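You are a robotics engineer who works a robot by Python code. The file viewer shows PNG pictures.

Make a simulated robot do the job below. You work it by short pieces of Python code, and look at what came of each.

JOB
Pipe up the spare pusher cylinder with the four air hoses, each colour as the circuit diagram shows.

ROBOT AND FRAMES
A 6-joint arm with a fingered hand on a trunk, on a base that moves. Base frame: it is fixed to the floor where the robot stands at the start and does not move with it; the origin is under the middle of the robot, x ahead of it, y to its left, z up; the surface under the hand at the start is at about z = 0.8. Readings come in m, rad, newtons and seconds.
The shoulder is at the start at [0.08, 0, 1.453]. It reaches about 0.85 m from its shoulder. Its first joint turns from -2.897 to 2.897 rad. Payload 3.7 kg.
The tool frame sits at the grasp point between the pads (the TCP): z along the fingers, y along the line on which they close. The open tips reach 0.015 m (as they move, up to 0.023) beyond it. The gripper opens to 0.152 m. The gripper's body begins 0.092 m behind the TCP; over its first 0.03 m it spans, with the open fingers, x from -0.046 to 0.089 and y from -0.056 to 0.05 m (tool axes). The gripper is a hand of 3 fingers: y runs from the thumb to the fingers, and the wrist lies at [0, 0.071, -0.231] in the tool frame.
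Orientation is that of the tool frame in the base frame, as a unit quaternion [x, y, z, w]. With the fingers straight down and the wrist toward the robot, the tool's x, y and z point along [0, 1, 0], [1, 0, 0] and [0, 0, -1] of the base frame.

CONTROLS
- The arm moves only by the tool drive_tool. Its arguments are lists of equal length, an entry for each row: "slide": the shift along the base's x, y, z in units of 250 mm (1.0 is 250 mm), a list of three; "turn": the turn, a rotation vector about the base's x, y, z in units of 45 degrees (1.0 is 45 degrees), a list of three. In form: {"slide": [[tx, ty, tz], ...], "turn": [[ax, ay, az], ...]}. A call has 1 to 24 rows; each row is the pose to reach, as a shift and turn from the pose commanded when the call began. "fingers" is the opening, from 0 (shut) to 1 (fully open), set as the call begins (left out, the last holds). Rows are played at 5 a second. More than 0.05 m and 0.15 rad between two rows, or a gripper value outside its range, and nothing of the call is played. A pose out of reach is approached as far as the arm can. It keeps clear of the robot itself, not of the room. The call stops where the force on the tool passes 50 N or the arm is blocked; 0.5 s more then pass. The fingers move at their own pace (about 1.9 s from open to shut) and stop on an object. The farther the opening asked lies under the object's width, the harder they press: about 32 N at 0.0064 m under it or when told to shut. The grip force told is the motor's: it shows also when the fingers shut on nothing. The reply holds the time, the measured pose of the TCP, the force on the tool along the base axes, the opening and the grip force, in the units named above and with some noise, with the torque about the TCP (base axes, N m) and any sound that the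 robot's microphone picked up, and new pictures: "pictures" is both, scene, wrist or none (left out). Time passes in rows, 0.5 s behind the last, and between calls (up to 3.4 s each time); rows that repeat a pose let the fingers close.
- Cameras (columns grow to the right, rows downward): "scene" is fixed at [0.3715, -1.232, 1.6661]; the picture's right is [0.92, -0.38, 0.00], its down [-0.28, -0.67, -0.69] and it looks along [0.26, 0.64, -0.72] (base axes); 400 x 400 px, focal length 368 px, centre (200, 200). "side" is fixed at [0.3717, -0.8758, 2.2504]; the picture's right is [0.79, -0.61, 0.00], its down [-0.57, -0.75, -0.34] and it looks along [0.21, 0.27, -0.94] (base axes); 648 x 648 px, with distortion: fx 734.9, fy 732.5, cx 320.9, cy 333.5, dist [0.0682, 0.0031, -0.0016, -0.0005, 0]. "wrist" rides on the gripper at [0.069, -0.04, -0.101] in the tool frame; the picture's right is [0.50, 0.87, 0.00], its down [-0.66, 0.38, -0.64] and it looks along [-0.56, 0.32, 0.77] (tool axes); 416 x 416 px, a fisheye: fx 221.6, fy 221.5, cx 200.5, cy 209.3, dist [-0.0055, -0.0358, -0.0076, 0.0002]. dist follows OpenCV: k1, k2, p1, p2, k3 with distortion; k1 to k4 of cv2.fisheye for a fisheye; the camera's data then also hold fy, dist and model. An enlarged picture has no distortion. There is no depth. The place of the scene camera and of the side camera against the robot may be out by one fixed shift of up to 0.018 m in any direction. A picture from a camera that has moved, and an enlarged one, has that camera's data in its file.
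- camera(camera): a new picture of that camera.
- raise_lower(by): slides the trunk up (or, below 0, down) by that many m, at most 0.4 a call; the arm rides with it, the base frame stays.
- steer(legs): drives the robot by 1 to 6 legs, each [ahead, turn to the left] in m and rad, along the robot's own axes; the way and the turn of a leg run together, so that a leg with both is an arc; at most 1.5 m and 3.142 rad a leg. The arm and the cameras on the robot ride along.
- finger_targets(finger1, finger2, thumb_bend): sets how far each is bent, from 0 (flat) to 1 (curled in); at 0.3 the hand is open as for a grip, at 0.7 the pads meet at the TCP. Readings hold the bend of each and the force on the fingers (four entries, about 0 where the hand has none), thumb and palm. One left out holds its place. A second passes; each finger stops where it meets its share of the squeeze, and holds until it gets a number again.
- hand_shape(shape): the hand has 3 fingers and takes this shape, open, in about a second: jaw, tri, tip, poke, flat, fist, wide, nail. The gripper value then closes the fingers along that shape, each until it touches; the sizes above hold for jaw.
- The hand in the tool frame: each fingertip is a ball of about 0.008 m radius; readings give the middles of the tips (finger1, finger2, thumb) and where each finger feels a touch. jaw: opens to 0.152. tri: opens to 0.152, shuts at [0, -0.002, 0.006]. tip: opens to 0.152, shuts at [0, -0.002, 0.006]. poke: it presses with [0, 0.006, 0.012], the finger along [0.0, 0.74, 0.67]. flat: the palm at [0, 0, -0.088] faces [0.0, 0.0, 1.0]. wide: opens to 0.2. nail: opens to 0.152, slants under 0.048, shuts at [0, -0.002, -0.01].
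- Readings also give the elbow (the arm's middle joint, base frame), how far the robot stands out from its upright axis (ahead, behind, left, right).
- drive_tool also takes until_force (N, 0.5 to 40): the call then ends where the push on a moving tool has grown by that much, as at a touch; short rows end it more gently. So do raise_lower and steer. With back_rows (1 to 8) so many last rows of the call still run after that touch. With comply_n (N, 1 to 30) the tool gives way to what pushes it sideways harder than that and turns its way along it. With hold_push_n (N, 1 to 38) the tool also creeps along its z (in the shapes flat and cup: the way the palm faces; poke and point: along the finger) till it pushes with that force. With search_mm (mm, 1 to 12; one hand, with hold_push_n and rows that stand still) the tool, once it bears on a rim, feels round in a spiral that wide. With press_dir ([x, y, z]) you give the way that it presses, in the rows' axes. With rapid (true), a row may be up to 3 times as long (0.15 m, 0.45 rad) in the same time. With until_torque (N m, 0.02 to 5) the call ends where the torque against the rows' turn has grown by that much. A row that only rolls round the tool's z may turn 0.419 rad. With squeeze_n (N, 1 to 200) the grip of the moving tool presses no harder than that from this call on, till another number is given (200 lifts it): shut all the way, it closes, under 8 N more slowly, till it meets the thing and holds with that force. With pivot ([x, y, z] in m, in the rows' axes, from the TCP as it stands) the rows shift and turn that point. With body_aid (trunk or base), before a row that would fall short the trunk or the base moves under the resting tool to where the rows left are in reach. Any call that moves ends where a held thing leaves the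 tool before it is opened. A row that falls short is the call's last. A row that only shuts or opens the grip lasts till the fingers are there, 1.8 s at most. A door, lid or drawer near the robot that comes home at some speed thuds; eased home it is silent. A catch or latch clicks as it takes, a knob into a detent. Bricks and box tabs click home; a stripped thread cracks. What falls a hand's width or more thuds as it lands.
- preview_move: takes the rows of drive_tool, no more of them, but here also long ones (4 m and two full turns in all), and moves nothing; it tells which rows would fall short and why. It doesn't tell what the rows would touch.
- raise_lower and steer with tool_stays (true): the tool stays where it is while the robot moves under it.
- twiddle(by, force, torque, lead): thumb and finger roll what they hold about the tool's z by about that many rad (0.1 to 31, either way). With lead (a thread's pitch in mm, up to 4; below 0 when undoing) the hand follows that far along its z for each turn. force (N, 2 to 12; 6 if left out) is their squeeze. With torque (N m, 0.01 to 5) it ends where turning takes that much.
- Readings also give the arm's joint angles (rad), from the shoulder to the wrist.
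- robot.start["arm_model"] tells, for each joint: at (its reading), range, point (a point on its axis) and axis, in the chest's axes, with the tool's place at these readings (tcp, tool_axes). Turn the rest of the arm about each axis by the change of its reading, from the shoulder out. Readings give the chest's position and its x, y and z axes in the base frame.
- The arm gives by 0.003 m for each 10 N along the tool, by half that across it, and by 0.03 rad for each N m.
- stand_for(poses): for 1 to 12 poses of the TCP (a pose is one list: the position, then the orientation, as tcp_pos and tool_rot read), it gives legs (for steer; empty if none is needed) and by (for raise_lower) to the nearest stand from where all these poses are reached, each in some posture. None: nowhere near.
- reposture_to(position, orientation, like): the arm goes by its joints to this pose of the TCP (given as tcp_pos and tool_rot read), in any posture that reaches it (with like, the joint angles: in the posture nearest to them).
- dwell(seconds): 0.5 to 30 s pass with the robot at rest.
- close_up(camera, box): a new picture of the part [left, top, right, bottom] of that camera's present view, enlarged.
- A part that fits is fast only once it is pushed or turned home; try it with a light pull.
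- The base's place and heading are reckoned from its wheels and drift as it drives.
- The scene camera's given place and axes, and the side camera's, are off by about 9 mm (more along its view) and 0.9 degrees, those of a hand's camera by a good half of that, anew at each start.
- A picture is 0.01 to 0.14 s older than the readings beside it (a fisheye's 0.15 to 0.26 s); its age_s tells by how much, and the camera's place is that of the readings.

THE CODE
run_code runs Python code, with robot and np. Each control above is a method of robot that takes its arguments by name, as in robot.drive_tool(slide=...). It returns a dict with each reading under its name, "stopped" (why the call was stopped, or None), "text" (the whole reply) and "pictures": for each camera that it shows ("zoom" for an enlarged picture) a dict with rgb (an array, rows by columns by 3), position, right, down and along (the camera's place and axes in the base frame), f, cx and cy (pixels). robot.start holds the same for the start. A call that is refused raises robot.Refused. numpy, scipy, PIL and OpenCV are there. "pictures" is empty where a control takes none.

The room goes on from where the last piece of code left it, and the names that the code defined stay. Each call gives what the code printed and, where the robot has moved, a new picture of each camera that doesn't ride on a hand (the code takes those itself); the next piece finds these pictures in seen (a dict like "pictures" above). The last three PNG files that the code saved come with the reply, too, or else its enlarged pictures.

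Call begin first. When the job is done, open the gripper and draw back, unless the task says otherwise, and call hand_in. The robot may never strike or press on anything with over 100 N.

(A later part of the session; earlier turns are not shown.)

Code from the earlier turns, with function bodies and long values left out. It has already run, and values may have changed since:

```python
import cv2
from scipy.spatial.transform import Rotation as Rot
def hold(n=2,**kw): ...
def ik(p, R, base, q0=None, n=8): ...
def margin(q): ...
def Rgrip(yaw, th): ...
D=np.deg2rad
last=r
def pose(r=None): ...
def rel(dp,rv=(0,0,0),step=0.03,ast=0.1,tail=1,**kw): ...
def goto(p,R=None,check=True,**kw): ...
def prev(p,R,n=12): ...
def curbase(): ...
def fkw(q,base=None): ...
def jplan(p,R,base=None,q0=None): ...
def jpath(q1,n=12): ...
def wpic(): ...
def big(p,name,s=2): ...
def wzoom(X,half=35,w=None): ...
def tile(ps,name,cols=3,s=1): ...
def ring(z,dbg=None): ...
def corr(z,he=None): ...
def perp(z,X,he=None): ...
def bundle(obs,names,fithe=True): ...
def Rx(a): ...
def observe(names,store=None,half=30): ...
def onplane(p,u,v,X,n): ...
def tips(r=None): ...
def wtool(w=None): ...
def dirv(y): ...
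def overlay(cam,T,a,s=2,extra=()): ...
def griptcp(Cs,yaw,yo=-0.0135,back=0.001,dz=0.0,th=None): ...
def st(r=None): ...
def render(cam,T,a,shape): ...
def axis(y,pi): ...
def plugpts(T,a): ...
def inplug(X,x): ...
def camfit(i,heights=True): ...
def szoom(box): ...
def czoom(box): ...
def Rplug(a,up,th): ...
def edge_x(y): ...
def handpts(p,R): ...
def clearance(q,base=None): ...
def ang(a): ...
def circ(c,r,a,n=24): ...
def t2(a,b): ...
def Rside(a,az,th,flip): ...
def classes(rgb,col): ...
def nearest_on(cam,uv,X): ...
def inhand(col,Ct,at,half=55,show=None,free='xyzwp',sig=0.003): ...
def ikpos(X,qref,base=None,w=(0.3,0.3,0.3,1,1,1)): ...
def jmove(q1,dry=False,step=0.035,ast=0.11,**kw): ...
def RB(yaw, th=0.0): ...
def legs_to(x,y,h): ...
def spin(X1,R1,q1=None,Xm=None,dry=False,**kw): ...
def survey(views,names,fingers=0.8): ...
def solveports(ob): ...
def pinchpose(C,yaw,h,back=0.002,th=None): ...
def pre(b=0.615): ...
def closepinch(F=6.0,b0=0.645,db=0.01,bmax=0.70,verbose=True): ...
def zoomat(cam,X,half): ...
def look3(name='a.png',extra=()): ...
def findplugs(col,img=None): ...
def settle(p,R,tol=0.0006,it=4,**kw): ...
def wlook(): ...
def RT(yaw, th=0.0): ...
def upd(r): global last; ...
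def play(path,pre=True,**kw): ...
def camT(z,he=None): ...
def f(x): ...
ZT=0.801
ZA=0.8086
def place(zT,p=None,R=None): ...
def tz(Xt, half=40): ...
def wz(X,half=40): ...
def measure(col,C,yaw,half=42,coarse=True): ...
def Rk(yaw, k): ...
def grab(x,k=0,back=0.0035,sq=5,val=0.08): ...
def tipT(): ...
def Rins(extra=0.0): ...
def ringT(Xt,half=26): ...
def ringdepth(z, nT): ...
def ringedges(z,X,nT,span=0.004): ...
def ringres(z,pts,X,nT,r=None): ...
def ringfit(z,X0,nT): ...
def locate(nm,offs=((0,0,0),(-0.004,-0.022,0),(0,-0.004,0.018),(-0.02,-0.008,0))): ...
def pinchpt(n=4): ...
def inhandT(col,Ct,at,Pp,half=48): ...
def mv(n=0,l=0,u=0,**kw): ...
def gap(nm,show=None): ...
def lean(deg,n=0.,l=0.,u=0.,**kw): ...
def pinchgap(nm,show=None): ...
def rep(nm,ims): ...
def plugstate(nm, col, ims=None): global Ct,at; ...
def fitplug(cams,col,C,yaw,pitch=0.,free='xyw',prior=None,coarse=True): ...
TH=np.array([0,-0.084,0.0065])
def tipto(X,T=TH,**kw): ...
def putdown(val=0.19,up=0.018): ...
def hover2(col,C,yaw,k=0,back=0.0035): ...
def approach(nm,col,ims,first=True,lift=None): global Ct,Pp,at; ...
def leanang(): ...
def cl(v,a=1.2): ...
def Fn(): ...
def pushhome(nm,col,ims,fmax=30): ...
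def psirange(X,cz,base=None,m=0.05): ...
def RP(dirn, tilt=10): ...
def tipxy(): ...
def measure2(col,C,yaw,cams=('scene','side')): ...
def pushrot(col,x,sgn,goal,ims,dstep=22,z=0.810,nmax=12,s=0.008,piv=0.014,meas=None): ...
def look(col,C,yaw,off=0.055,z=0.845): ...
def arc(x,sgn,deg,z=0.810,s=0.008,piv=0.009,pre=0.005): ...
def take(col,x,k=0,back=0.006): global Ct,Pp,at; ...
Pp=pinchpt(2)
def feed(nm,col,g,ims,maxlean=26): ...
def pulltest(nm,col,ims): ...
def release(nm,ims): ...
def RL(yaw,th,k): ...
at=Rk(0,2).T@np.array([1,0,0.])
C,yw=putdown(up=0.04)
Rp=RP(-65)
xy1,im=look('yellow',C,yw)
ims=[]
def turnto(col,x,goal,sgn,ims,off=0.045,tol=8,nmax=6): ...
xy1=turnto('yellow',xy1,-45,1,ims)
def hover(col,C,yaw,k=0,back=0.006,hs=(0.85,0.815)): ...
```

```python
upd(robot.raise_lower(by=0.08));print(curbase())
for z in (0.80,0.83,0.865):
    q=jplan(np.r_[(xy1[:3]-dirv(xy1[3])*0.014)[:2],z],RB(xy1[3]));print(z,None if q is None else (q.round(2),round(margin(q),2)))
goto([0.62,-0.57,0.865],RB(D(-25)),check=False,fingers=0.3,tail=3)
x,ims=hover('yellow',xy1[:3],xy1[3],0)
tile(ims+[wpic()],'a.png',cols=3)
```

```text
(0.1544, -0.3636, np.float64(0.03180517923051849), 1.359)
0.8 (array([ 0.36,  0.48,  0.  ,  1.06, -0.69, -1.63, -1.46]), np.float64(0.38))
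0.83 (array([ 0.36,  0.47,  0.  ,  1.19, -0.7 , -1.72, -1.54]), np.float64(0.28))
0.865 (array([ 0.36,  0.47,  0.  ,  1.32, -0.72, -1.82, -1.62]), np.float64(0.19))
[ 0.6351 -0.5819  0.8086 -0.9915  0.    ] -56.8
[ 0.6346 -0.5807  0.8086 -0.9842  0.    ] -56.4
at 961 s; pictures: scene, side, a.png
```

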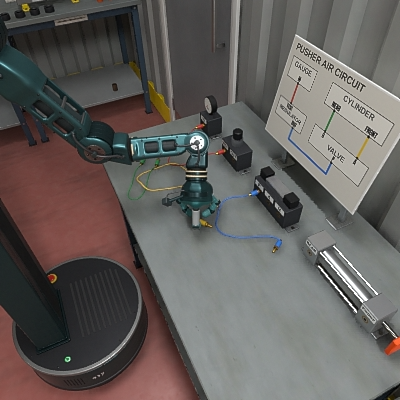

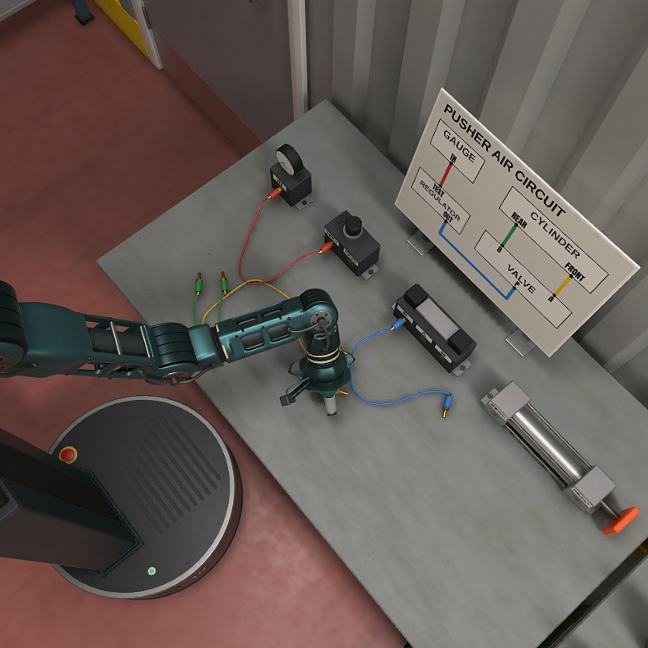

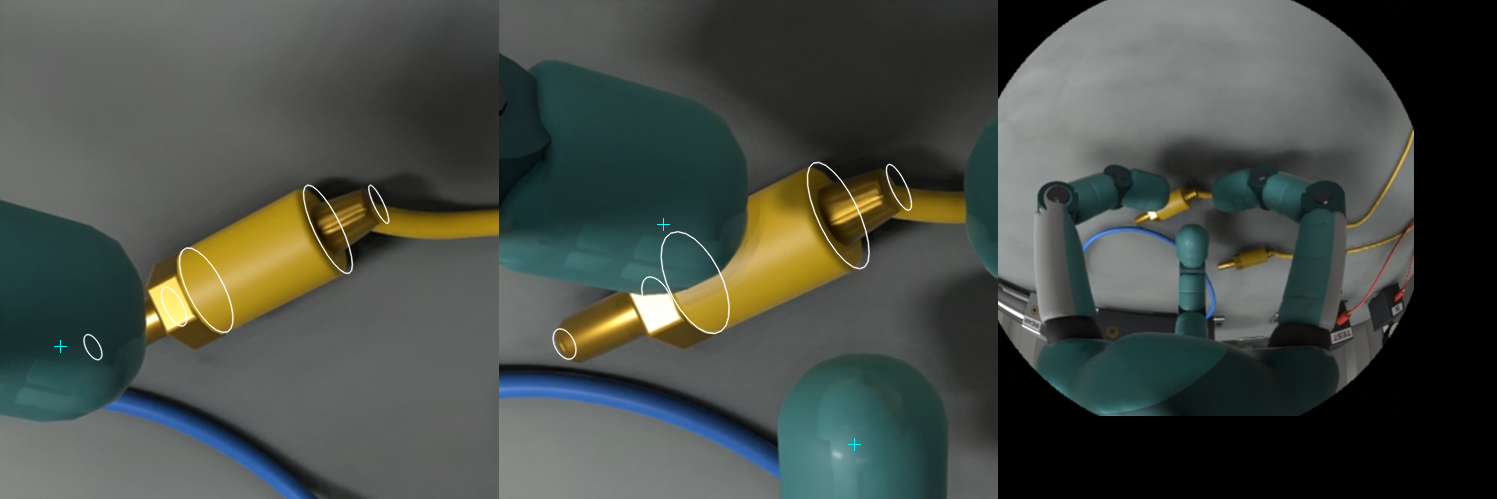

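```python
im=take('yellow',x,0,back=0.0055)
tile([im,wpic()],'a.png',cols=3)
```

```text
STOPPED: stopped in row 6: the force on the tool changed by as much as was asked; the commanded pos
p [0.6261, -0.5699, 0.7984] F [-0.3, -0.1, 0.9] T [-0.01, -0.01, 0.05] grip 0.0 bend [0.68, 0.68, 0.54] ff [0.1, 0.0, 0.1, 0.0, 0.2, 0.0] 
  tips [[0.0201, 0.0109, -0.0098], [-0.0203, 0.011, -0.0106], [-0.0001, -0.0228, -0.0105]] touch None
p [0.6253, -0.5706, 0.7969] F [-0.03, -0.04, 2.57] T [0.01, -0.01, 0.02] grip 5.4 bend [0.74, 0.72, 0.58] ff [0.0, 5.6, 0.0, 0.0, 4.7, 0.1] 
  tips [[0.0111, 0.0061, -0.0124], [-0.0134, 0.0075, -0.0112], [0.0, -0.0164, -0.011]] touch [None, [-0.0112, 0.0045, -0.0075], [-0.0022, -0.0122, -0.0089]]
p [0.6263, -0.5699, 0.8029] F [-0.3, -1.3, -0.4] T [0.02, 0.01, -0.01] grip 4.7 bend [0.74, 0.72, 0.58] ff [0.1, 3.0, 0.0, 0.0, 3.1, 0.0] 
  tips [[0.0111, 0.0061, -0.0124], [-0.0142, 0.0078, -0.0107], [0.0, -0.0164, -0.011]] touch [None, [-0.0105, 0.0017, -0.0098], [-0.0033, -0.0095, -0.012]]
p [0.6265, -0.5705, 0.8267] F [0.0, 0.2, 0.5] T [0.03, 0.01, 0.01] grip 5.3 bend [0.74, 0.72, 0.58] ff [0.0, 2.8, 0.0, 0.1, 3.1, 0.0] 
  tips [[0.0111, 0.0061, -0.0124], [-0.0142, 0.0078, -0.0107], [0.0, -0.0164, -0.011]] touch [None, [-0.0099, 0.0022, -0.0098], [-0.0025, -0.0104, -0.0111]]
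pinch at s=38.9 mm, off-axis [-0.15  0.26 -0.34]
in hand [-0.3926 -0.2863]
at 969 s; pictures: scene, side, a.png
```

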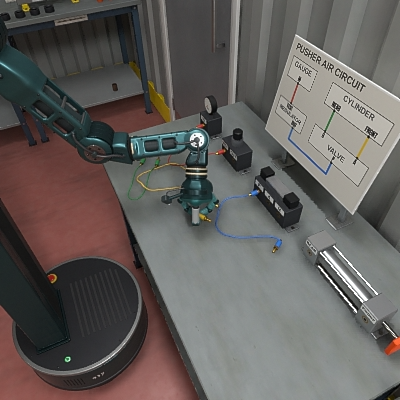

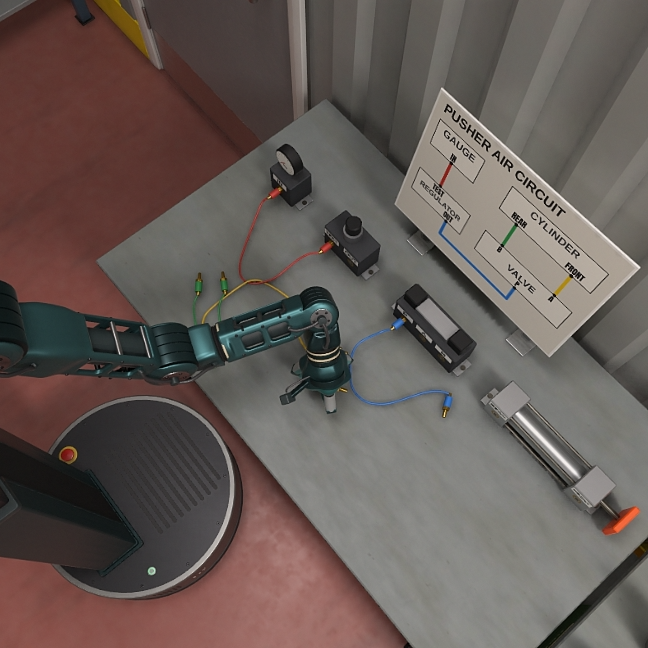

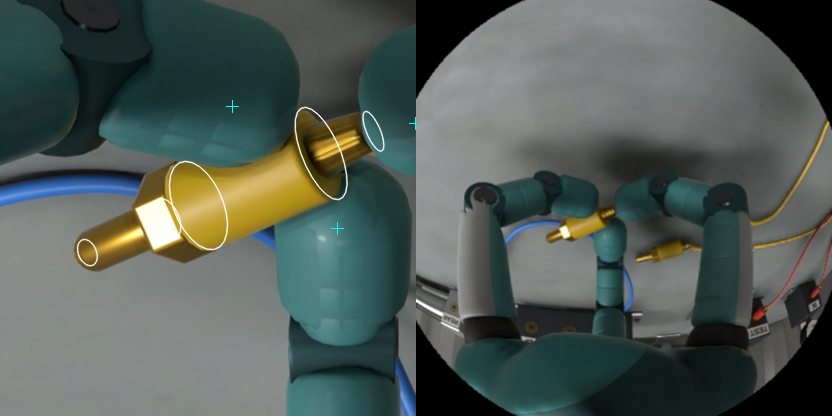

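```python
upd(hold(3,fingers=0.075,squeeze_n=7));st()
KF=[((0.64,-0.52,0.93),-20,18),((0.67,-0.42,1.05),-5,42),((0.70,-0.35,1.17),0,62),((0.72,-0.32,1.28),0,76),((0.72,-0.31,1.42),0,88),((0.71,-0.31,1.55),0,92),((0.69,-0.31,1.68),0,96),((0.68,-0.31,1.80),0,100)]
for X,yw,th in KF:
    q=jplan(X,RB(D(yw),D(th)));print(X,None if q is None else (q.round(2),round(margin(q),2),clearance(q)))
for X,yw,th in KF[:3]:
    r=goto(X,RB(D(yw),D(th)),check=False,step=0.012,ast=0.05,tail=0 if X!=KF[2][0] else 3)
    if r['stopped'] or r['short']: break
st()
tile([wpic(),zoomat('scene',np.array([0.62,-0.36,0.95]),80)],'a.png')
```

```text
p [0.6264, -0.5705, 0.8264] F [-0.1, -0.09, -0.43] T [0.04, -0.02, 0.0] grip 7.2 bend [0.74, 0.72, 0.58] ff [0.4, 5.0, 0.0, 0.1, 5.9, 0.1] 
  tips [[0.0098, 0.0068, -0.0117], [-0.0129, 0.0071, -0.0111], [-0.0006, -0.0148, -0.0102]] touch [[0.0036, 0.0021, -0.0112], [-0.01, 0.0024, -0.0104], [-0.0034, -0.0112, -0.0097]]
(0.64, -0.52, 0.93) (array([ 0.23,  0.18,  0.  ,  1.95, -0.69, -1.52, -2.03]), np.float64(0.49), (np.float64(0.112), np.float64(0.176)))
(0.67, -0.42, 1.05) (array([-0.04,  0.09,  0.  ,  2.34, -0.74, -1.41, -1.98]), np.float64(0.22), (np.float64(0.213), np.float64(0.183)))
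(0.7, -0.35, 1.17) (array([-0.25,  0.2 ,  0.  ,  2.45, -0.91, -1.34, -1.89]), np.float64(0.11), (np.float64(0.321), np.float64(0.175)))
(0.72, -0.32, 1.28) (array([-0.35,  0.41,  0.  ,  2.45, -1.03, -1.29, -1.89]), np.float64(0.11), (np.float64(0.422), np.float64(0.187)))
(0.72, -0.31, 1.42) (array([-0.38,  0.74,  0.  ,  2.45, -1.03, -1.3 , -2.05]), np.float64(0.11), (np.float64(0.551), np.float64(0.254)))
(0.71, -0.31, 1.55) (array([-0.39,  1.14,  0.  ,  2.34, -0.98, -1.39, -2.26]), np.float64(0.22), (np.float64(0.677), np.float64(0.372)))
(0.69, -0.31, 1.68) (array([-0.42,  1.5 ,  0.  ,  2.11, -0.98, -1.4 , -2.34]), np.float64(0.46), (np.float64(0.801), np.float64(0.495)))
(0.68, -0.31, 1.8) (array([-0.43,  1.8 ,  0.  ,  1.75, -1.  , -1.31, -2.26]), np.float64(0.36), (np.float64(0.914), np.float64(0.595)))
p [0.701, -0.3517, 1.1683] F [0.28, -0.19, -0.19] T [-0.04, -0.04, -0.02] grip 6.7 bend [0.74, 0.72, 0.58] ff [0.2, 5.1, 0.1, 0.1, 5.7, 0.0] 
  tips [[0.0098, 0.0068, -0.0117], [-0.0129, 0.0071, -0.0111], [-0.0006, -0.0148, -0.0102]] touch [[0.0031, 0.0016, -0.0118], [-0.0102, 0.0024, -0.0104], [-0.0038, -0.0096, -0.0097]]
at 980 s; pictures: scene, side, a.png
```

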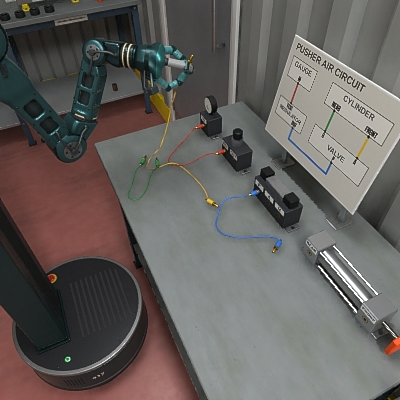

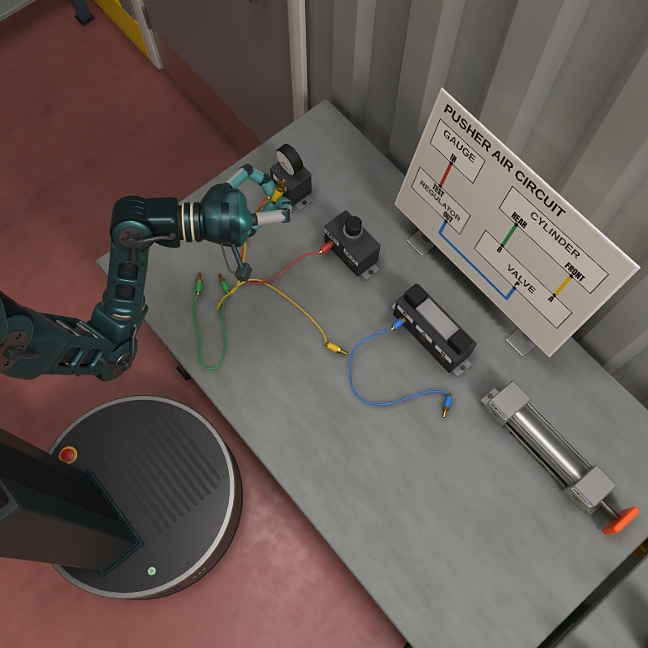

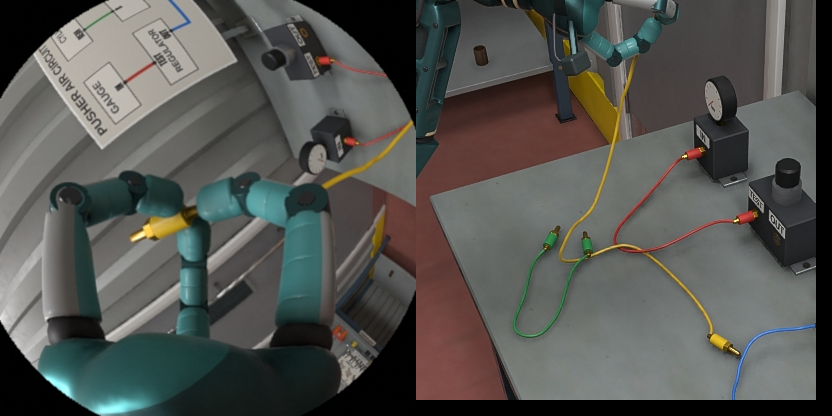

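```python
ims=[]
def upto(X,yw,th):
    r=goto(X,RB(D(yw),D(th)),check=False,step=0.006,ast=0.04,tail=2,until_force=3.5)
    print(r['tcp_pos'],r.get('mean force',r['ft_force']),r['finger forces']);ims.append(zoomat('scene',np.array([0.62,-0.34,0.87]),50));return r
for X,yw,th in [((0.70,-0.335,1.225),0,69),KF[3],((0.72,-0.315,1.35),0,82)]:
    r=upto(X,yw,th)
    if r['stopped'] or r['short']: break
tile(ims,'a.png')
```

```text
[0.7003, -0.3344, 1.2247] [-0.01, 0.2, -0.23] [0.3, 5.1, 0.1, 0.0, 5.6, 0.1]
[0.7186, -0.3198, 1.2799] [-0.24, -0.23, -0.33] [0.4, 5.2, 0.0, 0.1, 5.7, 0.0]
[0.7213, -0.3156, 1.3527] [-0.25, -0.22, -0.59] [0.3, 5.2, 0.0, 0.0, 5.7, 0.0]
at 989 s; pictures: scene, side, a.png
```

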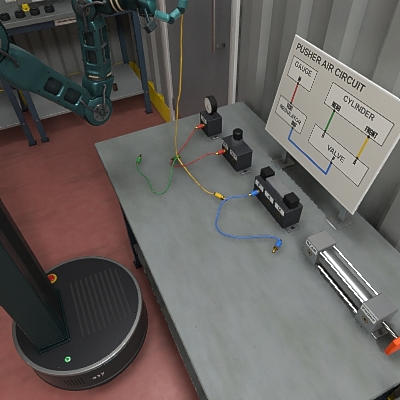

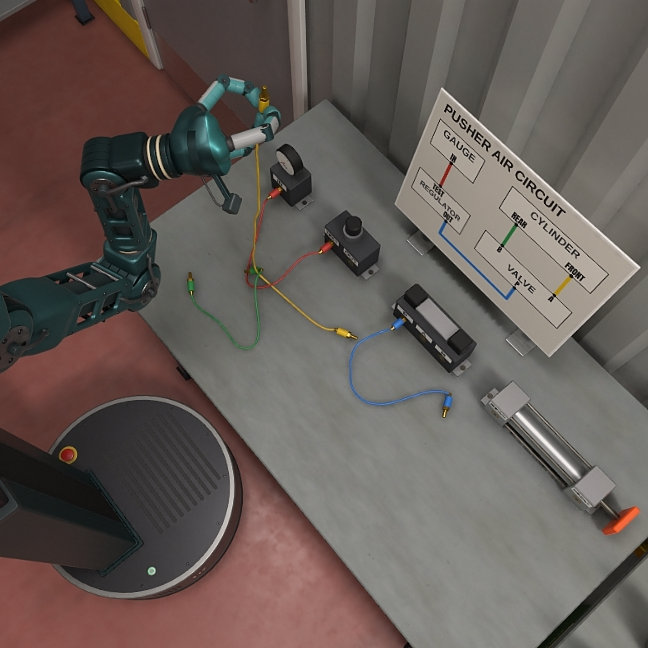

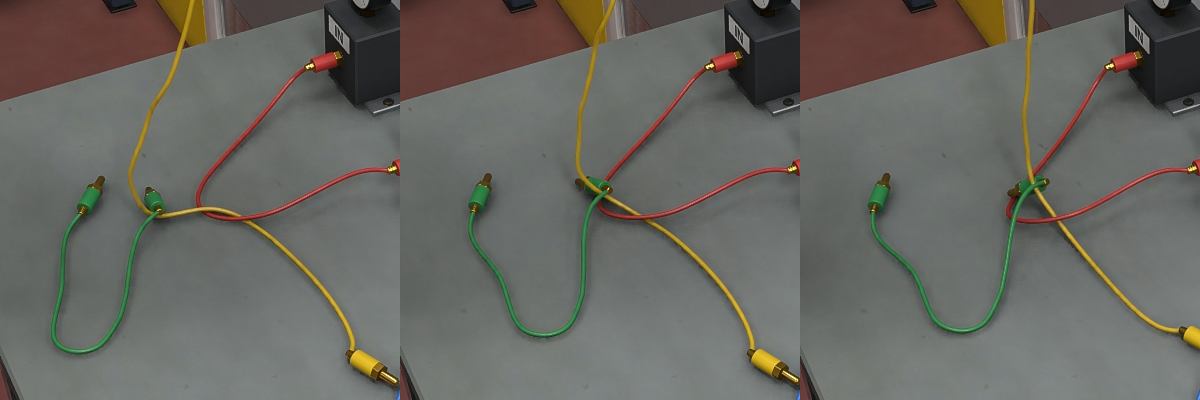

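```python
tile([zoomat('scene',np.array([0.64,-0.32,0.83]),20),zoomat('side',np.array([0.64,-0.32,0.83]),36)],'a.png')
```

```text
at 990 s; pictures: a.png
```

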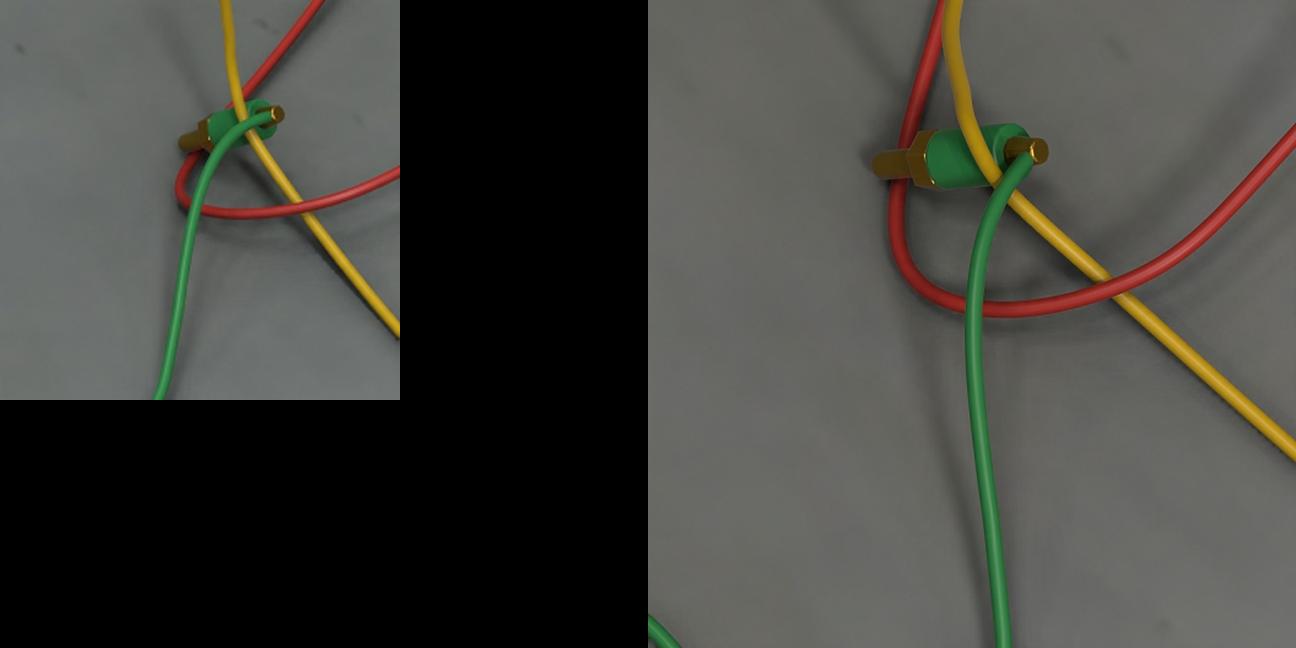

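```python
ims=[]
for X,yw,th in [((0.715,-0.30,1.40),0,86),((0.71,-0.29,1.45),0,89),((0.705,-0.28,1.50),0,91)]:
    r=upto(X,yw,th)
    if r['stopped'] or r['short']: break
tile(ims,'a.png')
```

```text
[0.7155, -0.3004, 1.3992] [-0.33, -0.35, -0.51] [0.2, 5.2, 0.1, 0.1, 5.4, 0.0]
[0.7106, -0.2893, 1.4489] [0.26, -0.32, -0.4] [0.3, 5.2, 0.0, 0.0, 5.4, 0.0]
[0.7038, -0.2803, 1.5006] [-0.41, -0.37, 0.0] [0.4, 5.3, 0.0, 0.1, 5.5, 0.0]
at 999 s; pictures: scene, side, a.png
```

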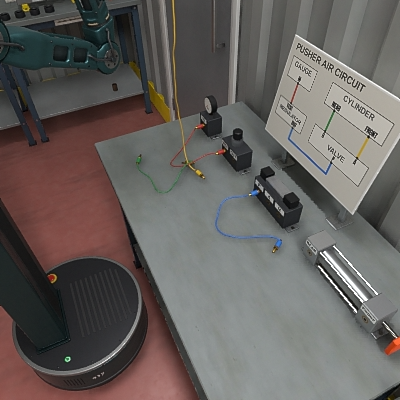

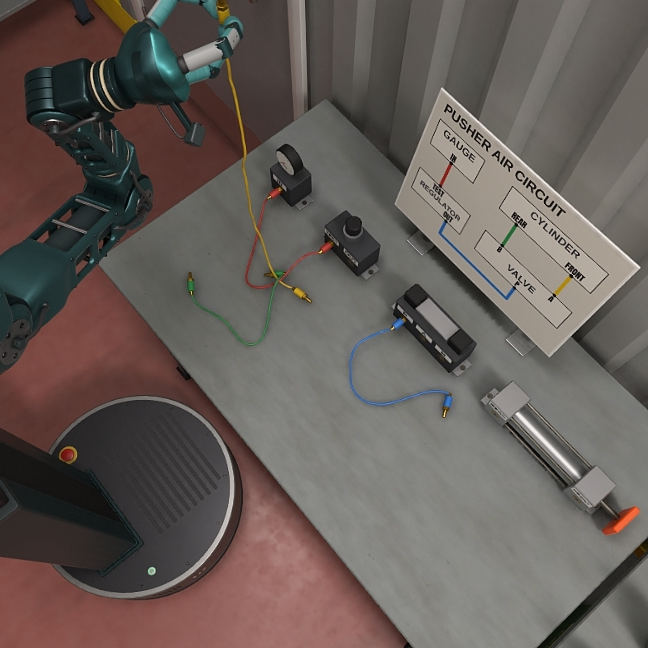

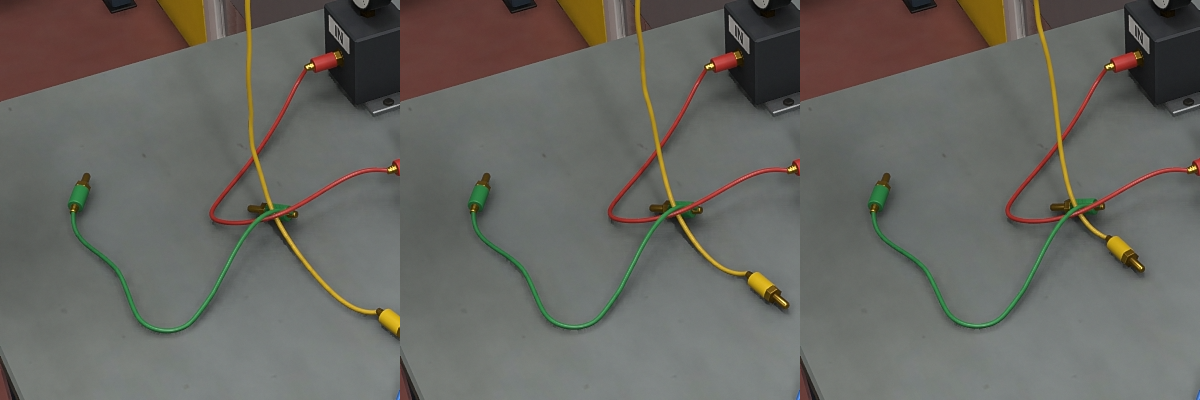

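```python
ims=[]
for X,yw,th in [((0.70,-0.275,1.54),0,92),((0.695,-0.27,1.58),0,93),((0.69,-0.27,1.62),0,94)]:
    r=upto(X,yw,th)
    if r['stopped'] or r['short']: break
tile(ims+[zoomat('side',np.array([0.68,-0.32,0.85]),54)],'a.png',cols=4)
```

```text
[0.6998, -0.2741, 1.5395] [0.29, 0.25, -0.49] [0.4, 5.2, 0.1, 0.0, 5.4, 0.0]
[0.695, -0.2717, 1.5806] [-0.34, 0.26, -1.04] [0.2, 5.3, 0.0, 0.0, 5.3, 0.1]
[0.691, -0.2688, 1.6194] [-0.12, -0.01, -0.76] [0.4, 5.3, 0.1, 0.0, 5.3, 0.0]
at 1006 s; pictures: scene, side
```

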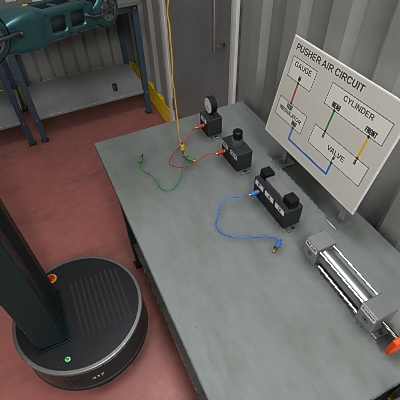

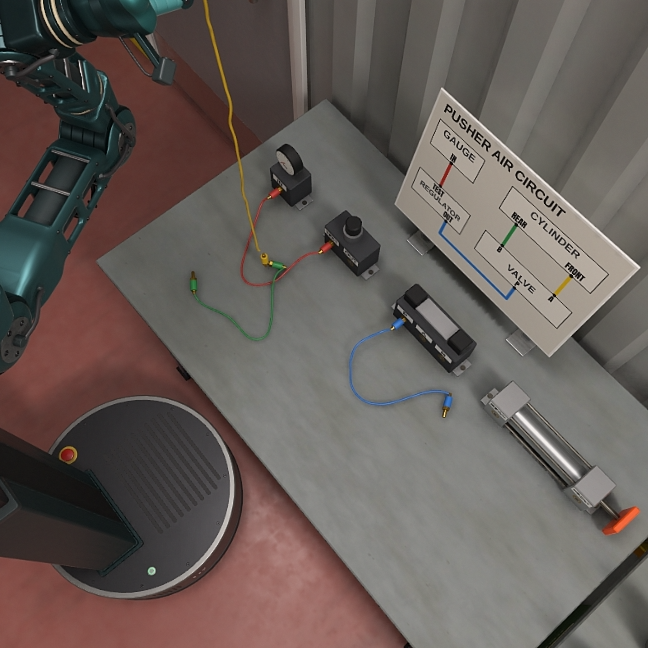

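```python
r=upto((0.685,-0.275,1.68),0,96)
tile(ims+[zoomat('side',np.array([0.68,-0.32,0.85]),54)],'a.png',cols=3)
```

```text
[0.6841, -0.2744, 1.6812] [0.01, -0.07, -0.51] [0.3, 5.4, 0.1, 0.0, 5.3, 0.0]
at 1013 s; pictures: scene, side, a.png
```

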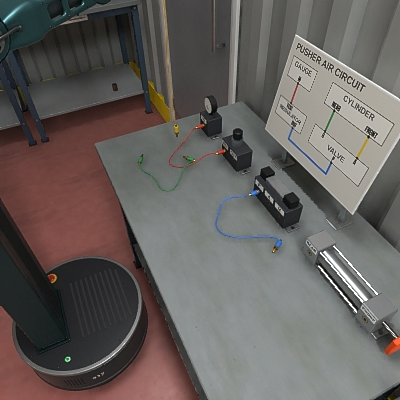

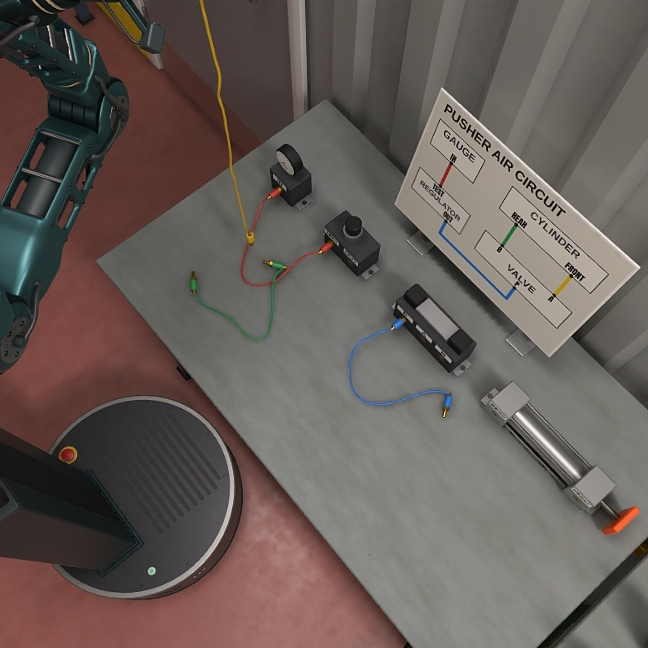

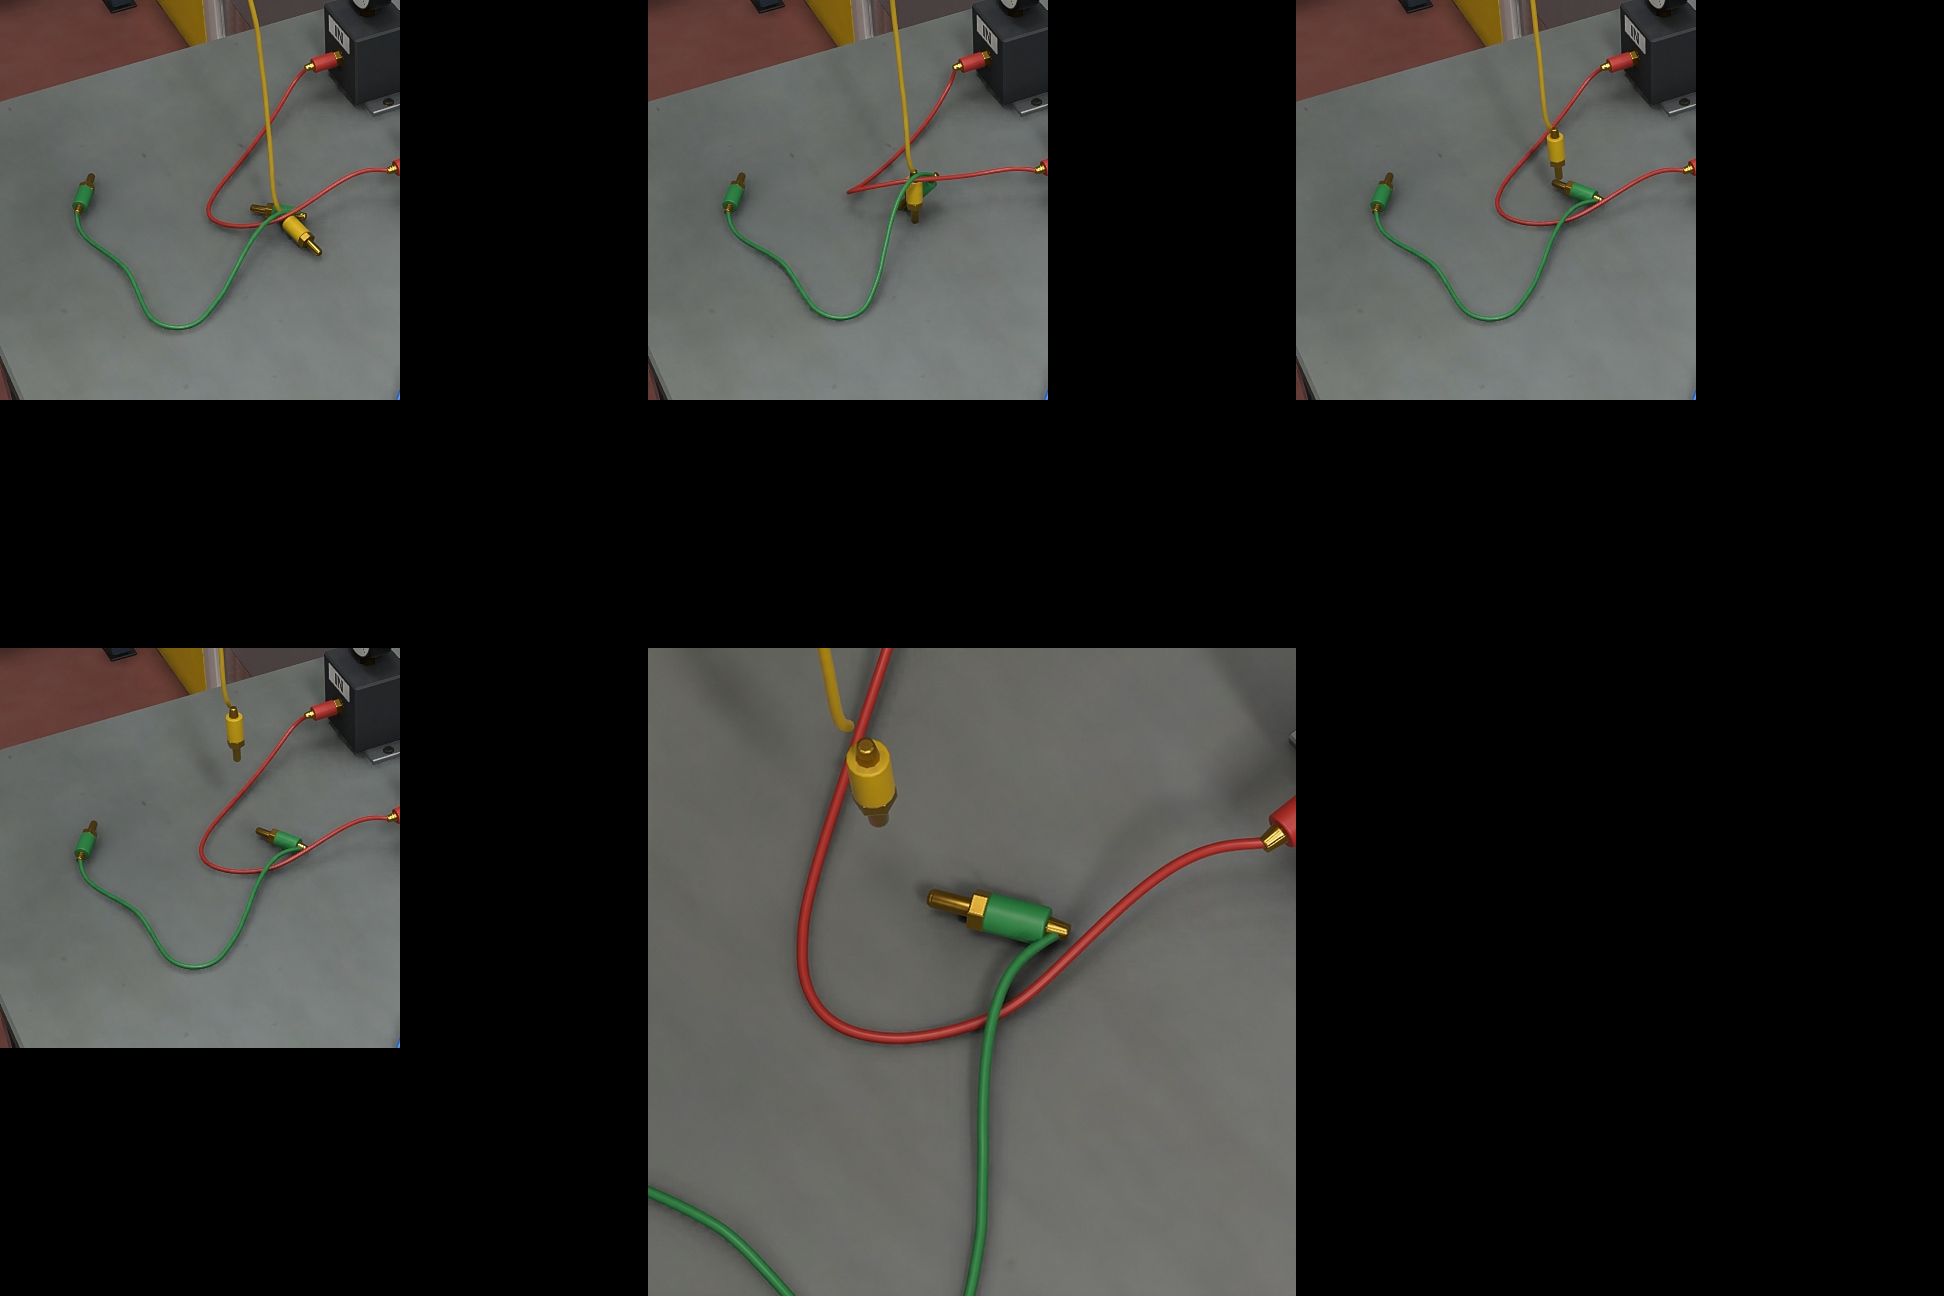

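```python
def bestatt(X,yw0,th0,q0=None,base=None):
    best=None
    for dy in (0,-12,12,-25,25):
        for dt in (0,-10,10,-20,20,-32):
            th=th0+dt
            if th<0: continue
            s=ik(X,RB(D(yw0+dy),D(th)),base or curbase(),q0=q0 if q0 is not None else last['joint angles'],n=1)
            if s and s[0][5]<0:
                sc=min(margin(s[0]),0.2)*300-abs(dy)*0.5-abs(dt)*0.7
                if best is None or sc>best[0]: best=(sc,yw0+dy,th,s[0])
    return best
def thz(z): return float(np.interp(z,[0.84,0.93,1.05,1.17,1.28,1.42,1.68],[0,18,42,62,76,86,92]))
path=[(0.70,-0.55,1.68),(0.70,-0.91,1.68),(0.70,-0.91,1.615),(0.655,-0.915,1.565),(0.56,-0.95,1.46),(0.51,-0.90,1.385),(0.53,-0.80,1.27),(0.53,-0.70,1.15),(0.51,-0.60,1.03),(0.51,-0.53,0.92),(0.55,-0.52,0.83)]
plan=[];q0=np.array(last['joint angles'])
for X in path:
    az=np.rad2deg(np.arctan2(X[1]+0.36,X[0]-0.2))
    b_=bestatt(X,round(az*0.6),round(thz(X[2])),q0)
    if b_ is None: print(X,'none');continue
    q0=b_[3];plan.append((X,b_[1],b_[2]));print(X,b_[1:3],q0.round(2),round(margin(q0),2),clearance(q0))
```

```text
(0.7, -0.55, 1.68) (-12, 92) [ 0.34  1.54  0.    2.02 -0.5  -1.58 -2.18] 0.42 (np.float64(0.807), np.float64(0.508))
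(0.7, -0.91, 1.68) (-29, 92) [ 0.95  1.64  0.    1.05 -0.3  -0.78 -1.82] 0.53 (np.float64(0.807), np.float64(0.541))
(0.7, -0.91, 1.615) (-29, 90) [ 0.95  1.46  0.    1.26 -0.28 -0.83 -1.87] 0.71 (np.float64(0.745), np.float64(0.48))
(0.655, -0.915, 1.565) (-30, 89) [ 1.03  1.29  0.    1.5  -0.19 -0.91 -1.93] 0.87 (np.float64(0.695), np.float64(0.424))
(0.56, -0.95, 1.46) (-35, 87) [ 1.2   1.01  0.    1.74 -0.07 -0.9  -1.99] 0.83 (np.float64(0.592), np.float64(0.342))
(0.51, -0.9, 1.385) (-36, 84) [ 1.27  0.76  0.    2.07 -0.   -1.02 -2.05] 0.49 (np.float64(0.52), np.float64(0.281))
(0.53, -0.8, 1.27) (-32, 75) [ 1.14  0.42  0.    2.37 -0.05 -1.11 -2.12] 0.2 (np.float64(0.414), np.float64(0.216))
(0.53, -0.7, 1.15) (-3, 59) [ 1.3   0.23  0.    2.36  0.66 -1.24 -2.63] 0.21 (np.float64(0.303), np.float64(0.213))
(0.51, -0.6, 1.03) (-48, 58) [ 0.25 -0.28  0.    2.38 -1.27 -1.34 -1.32] 0.19 (np.float64(0.183), np.float64(0.23))
(0.51, -0.53, 0.92) (-17, 16) [ 0.42 -0.16  0.    2.32 -0.53 -1.45 -2.23] 0.25 (np.float64(0.104), np.float64(0.218))
(0.55, -0.52, 0.83) (-15, 0) [ 0.33  0.04  0.    1.82 -0.58 -1.46 -2.18] 0.55 (np.float64(0.014), np.float64(0.166))
at 1013 s; pictures: none, as the robot has not moved
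```

```python
def smooth(X,R,T):
    p0,R0=pose();dp=np.array(X)-p0;rv=Rot.from_matrix(R@R0.T).as_rotvec();n=int(T*5);done=0.
    fs=[(1-np.cos(np.pi*(i+1)/n))/2 for i in range(n)]
    for j in range(0,n,24):
        ch=fs[j:j+24];a=dict(slide=[(dp*(f-done)/0.25).tolist() for f in ch],turn=[(rv*(f-done)/(np.pi/4)).tolist() for f in ch])
        r=upd(robot.drive_tool(**a));done=ch[-1]
        if r['stopped'] or r['short']: break
    return r
print(prev((0.70,-0.59,1.68),RB(D(-14),D(92))))
r=smooth((0.70,-0.59,1.68),RB(D(-14),D(92)),4.8)
r=smooth((0.70,-0.91,1.68),RB(D(-29),D(92)),4.8)
upd(robot.dwell(seconds=3));st()
r=smooth((0.70,-0.91,1.625),RB(D(-29),D(90)),2)
tile([zoomat('scene',np.array([0.69,-0.91,0.85]),50),zoomat('side',np.array([0.69,-0.91,0.85]),81)],'a.png')
```

```text
every row is in reach
fingertips at the last pose, as now bent (base frame): [[0.689, -0.588, 1.667], [0.692, -0.576, 1.686], [0.686, -0.601, 1.686]]
p [0.6995, -0.9094, 1.6808] F [-0.07, -0.06, -0.4] T [0.0, -0.04, 0.01] grip 7.3 bend [0.74, 0.72, 0.58] ff [0.3, 5.3, 0.0, 0.1, 5.1, 0.1] 
  tips [[0.0098, 0.0068, -0.0117], [-0.0129, 0.0071, -0.0111], [0.0004, -0.0154, -0.0106]] touch [None, [-0.0094, 0.0016, -0.0095], [-0.0031, -0.0103, -0.0096]]
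at 1033 s; pictures: scene, side, a.png
```

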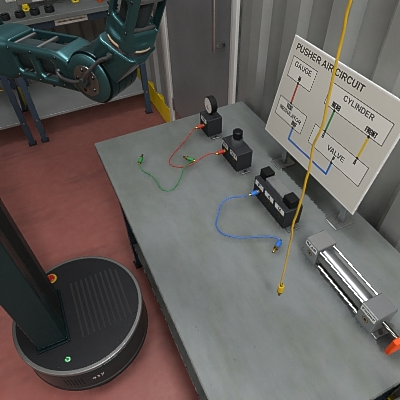

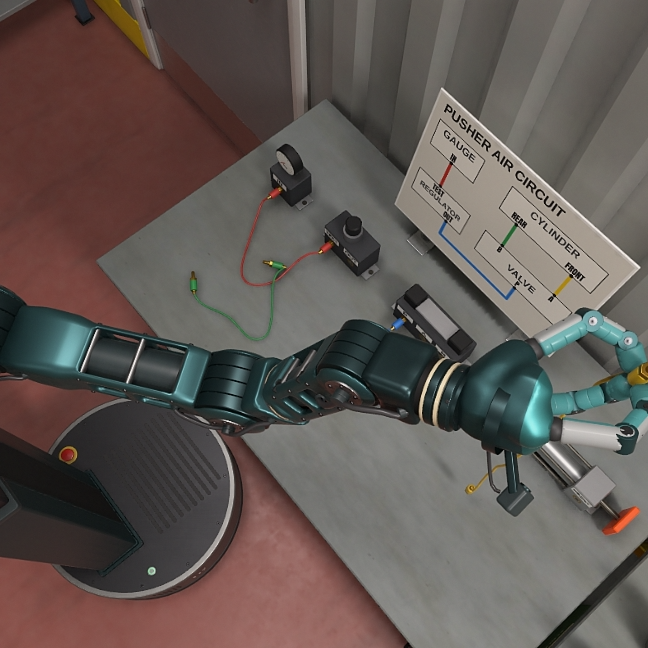

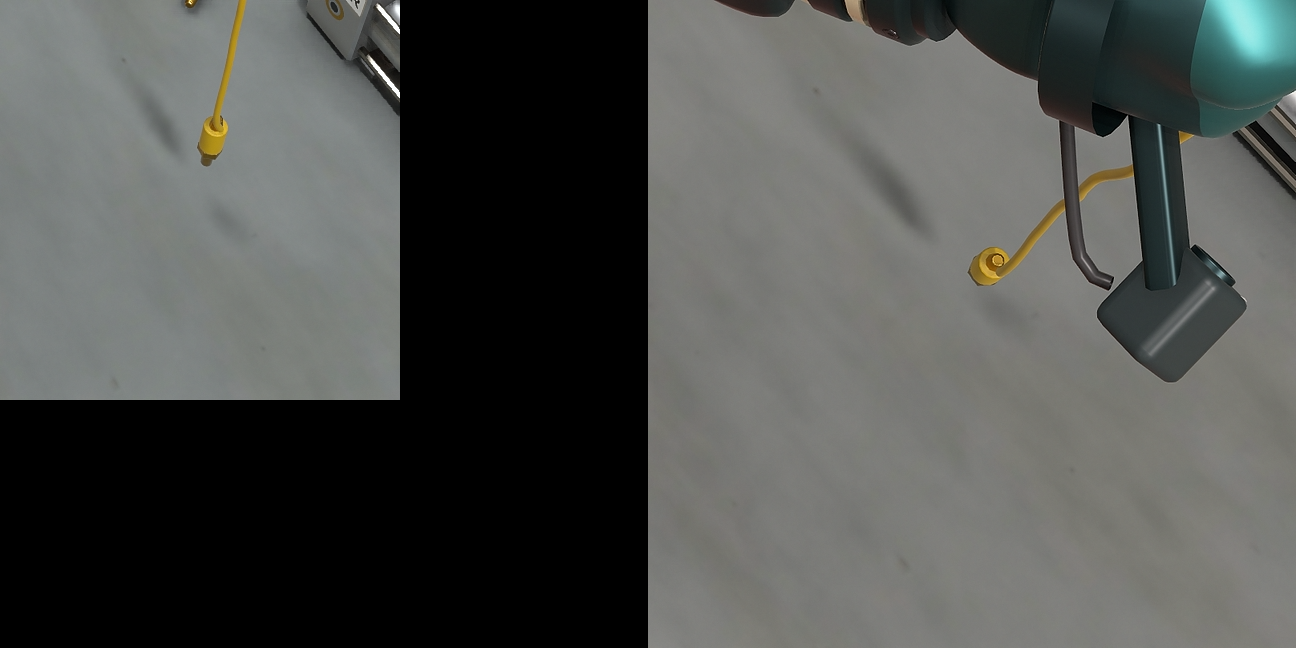

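```python
def ray(c,u,v):
    d=c['along']+c['right']*(u-c['cx'])/c['f']+c['down']*(v-c['cy'])/c['f'];return d/np.linalg.norm(d)
def blob(z,col):
    sl,br,wt=classes(z['rgb'],col);m=cv2.morphologyEx(((sl+br)>0).astype(np.uint8),cv2.MORPH_OPEN,np.ones((15,15),np.uint8));v,u=np.nonzero(m);return u.mean(),v.mean()
def tri(col,X):
    zs=[zoomat('scene',np.array(X),50),zoomat('side',np.array(X),81)];A=np.zeros((3,3));b=np.zeros(3)
    for z in zs:
        d=ray(z,*blob(z,col));P=np.eye(3)-np.outer(d,d);A+=P;b+=P@z['position']
    return np.linalg.solve(A,b),zs
Y,zs=tri('yellow',[0.69,-0.91,0.85]);print(Y)
dz=Y[2]-0.030-ZT;p,R=pose()
r=smooth(p+[0,0,-dz-0.002],R,1.6)
r=smooth(p+[-0.07,-0.01,-dz-0.05],RB(D(-31),D(89)),3);upd(hold(2))
tile([zoomat('scene',np.array([0.66,-0.91,0.83]),50),zoomat('side',np.array([0.66,-0.91,0.83]),81)],'a.png');st()
```

```text
[ 0.7048 -0.9062  0.8777]
p [0.6308, -0.9206, 1.5255] F [0.21, 0.16, 0.01] T [-0.03, -0.01, -0.04] grip 6.7 bend [0.74, 0.72, 0.58] ff [0.4, 5.3, 0.1, 0.0, 5.1, 0.1] 
  tips [[0.0098, 0.0068, -0.0117], [-0.0129, 0.0071, -0.0111], [0.0004, -0.0154, -0.0106]] touch [[0.0031, 0.0021, -0.0128], [-0.01, 0.0018, -0.0101], [-0.0027, -0.0102, -0.0094]]
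at 1041 s; pictures: scene, side, a.png
```

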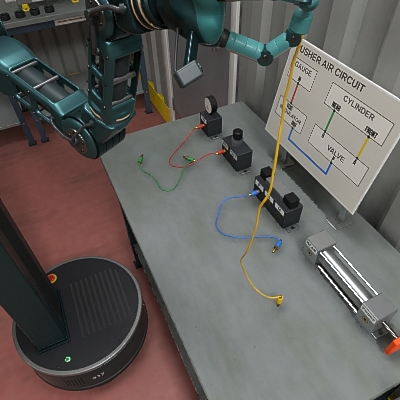

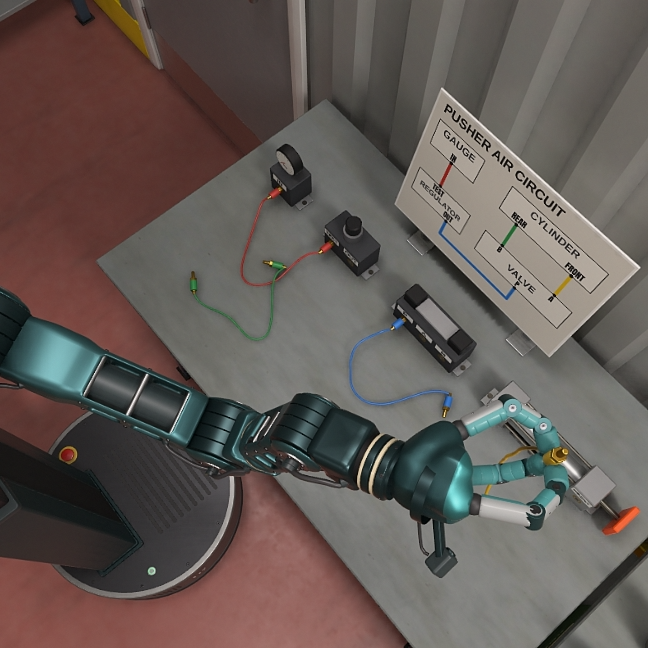

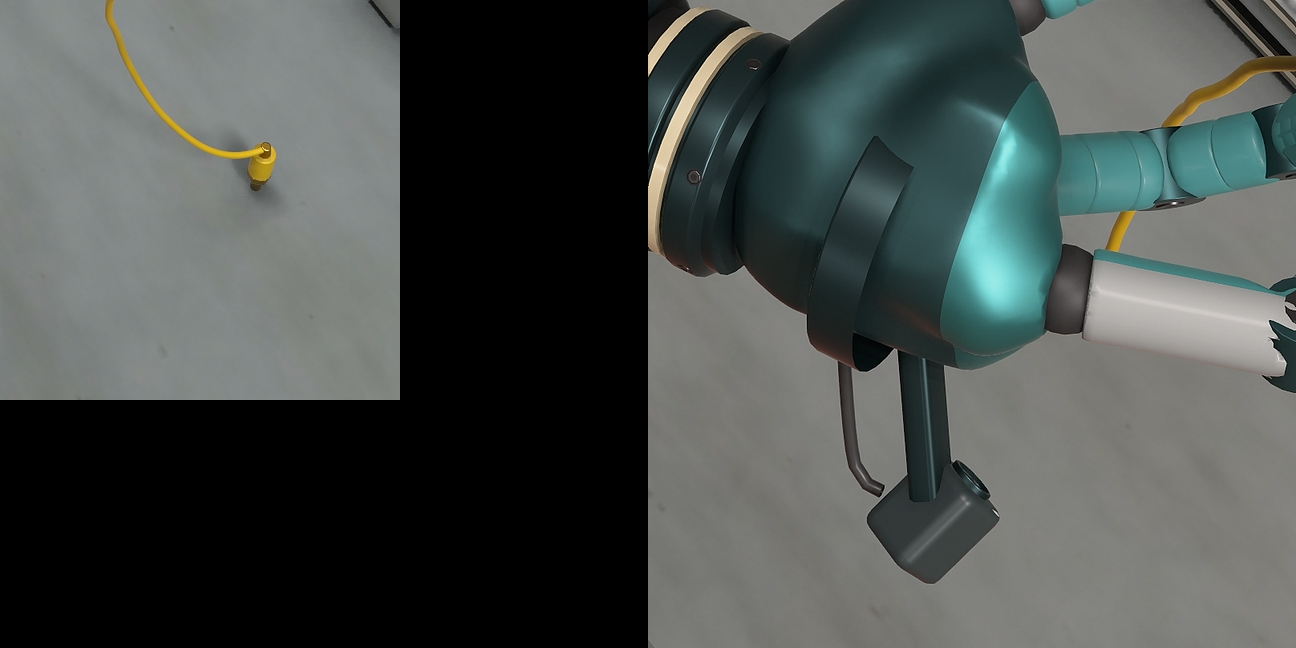

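```python
r=smooth((0.50,-0.97,1.525),RB(D(-36),D(88)),3);upd(hold(3))
tile([zoomat('scene',np.array([0.63,-0.91,0.83]),50)],'a.png');st()
```

```text
p [0.4989, -0.97, 1.5253] F [0.08, 0.35, -0.41] T [0.02, -0.02, -0.03] grip 6.9 bend [0.74, 0.72, 0.58] ff [0.3, 5.3, 0.0, 0.0, 5.1, 0.0] 
  tips [[0.0098, 0.0068, -0.0117], [-0.0129, 0.0071, -0.0111], [0.0004, -0.0154, -0.0106]] touch [[0.003, 0.0025, -0.0117], [-0.0106, 0.0017, -0.01], [-0.003, -0.0099, -0.0097]]
at 1045 s; pictures: scene, side, a.png
```

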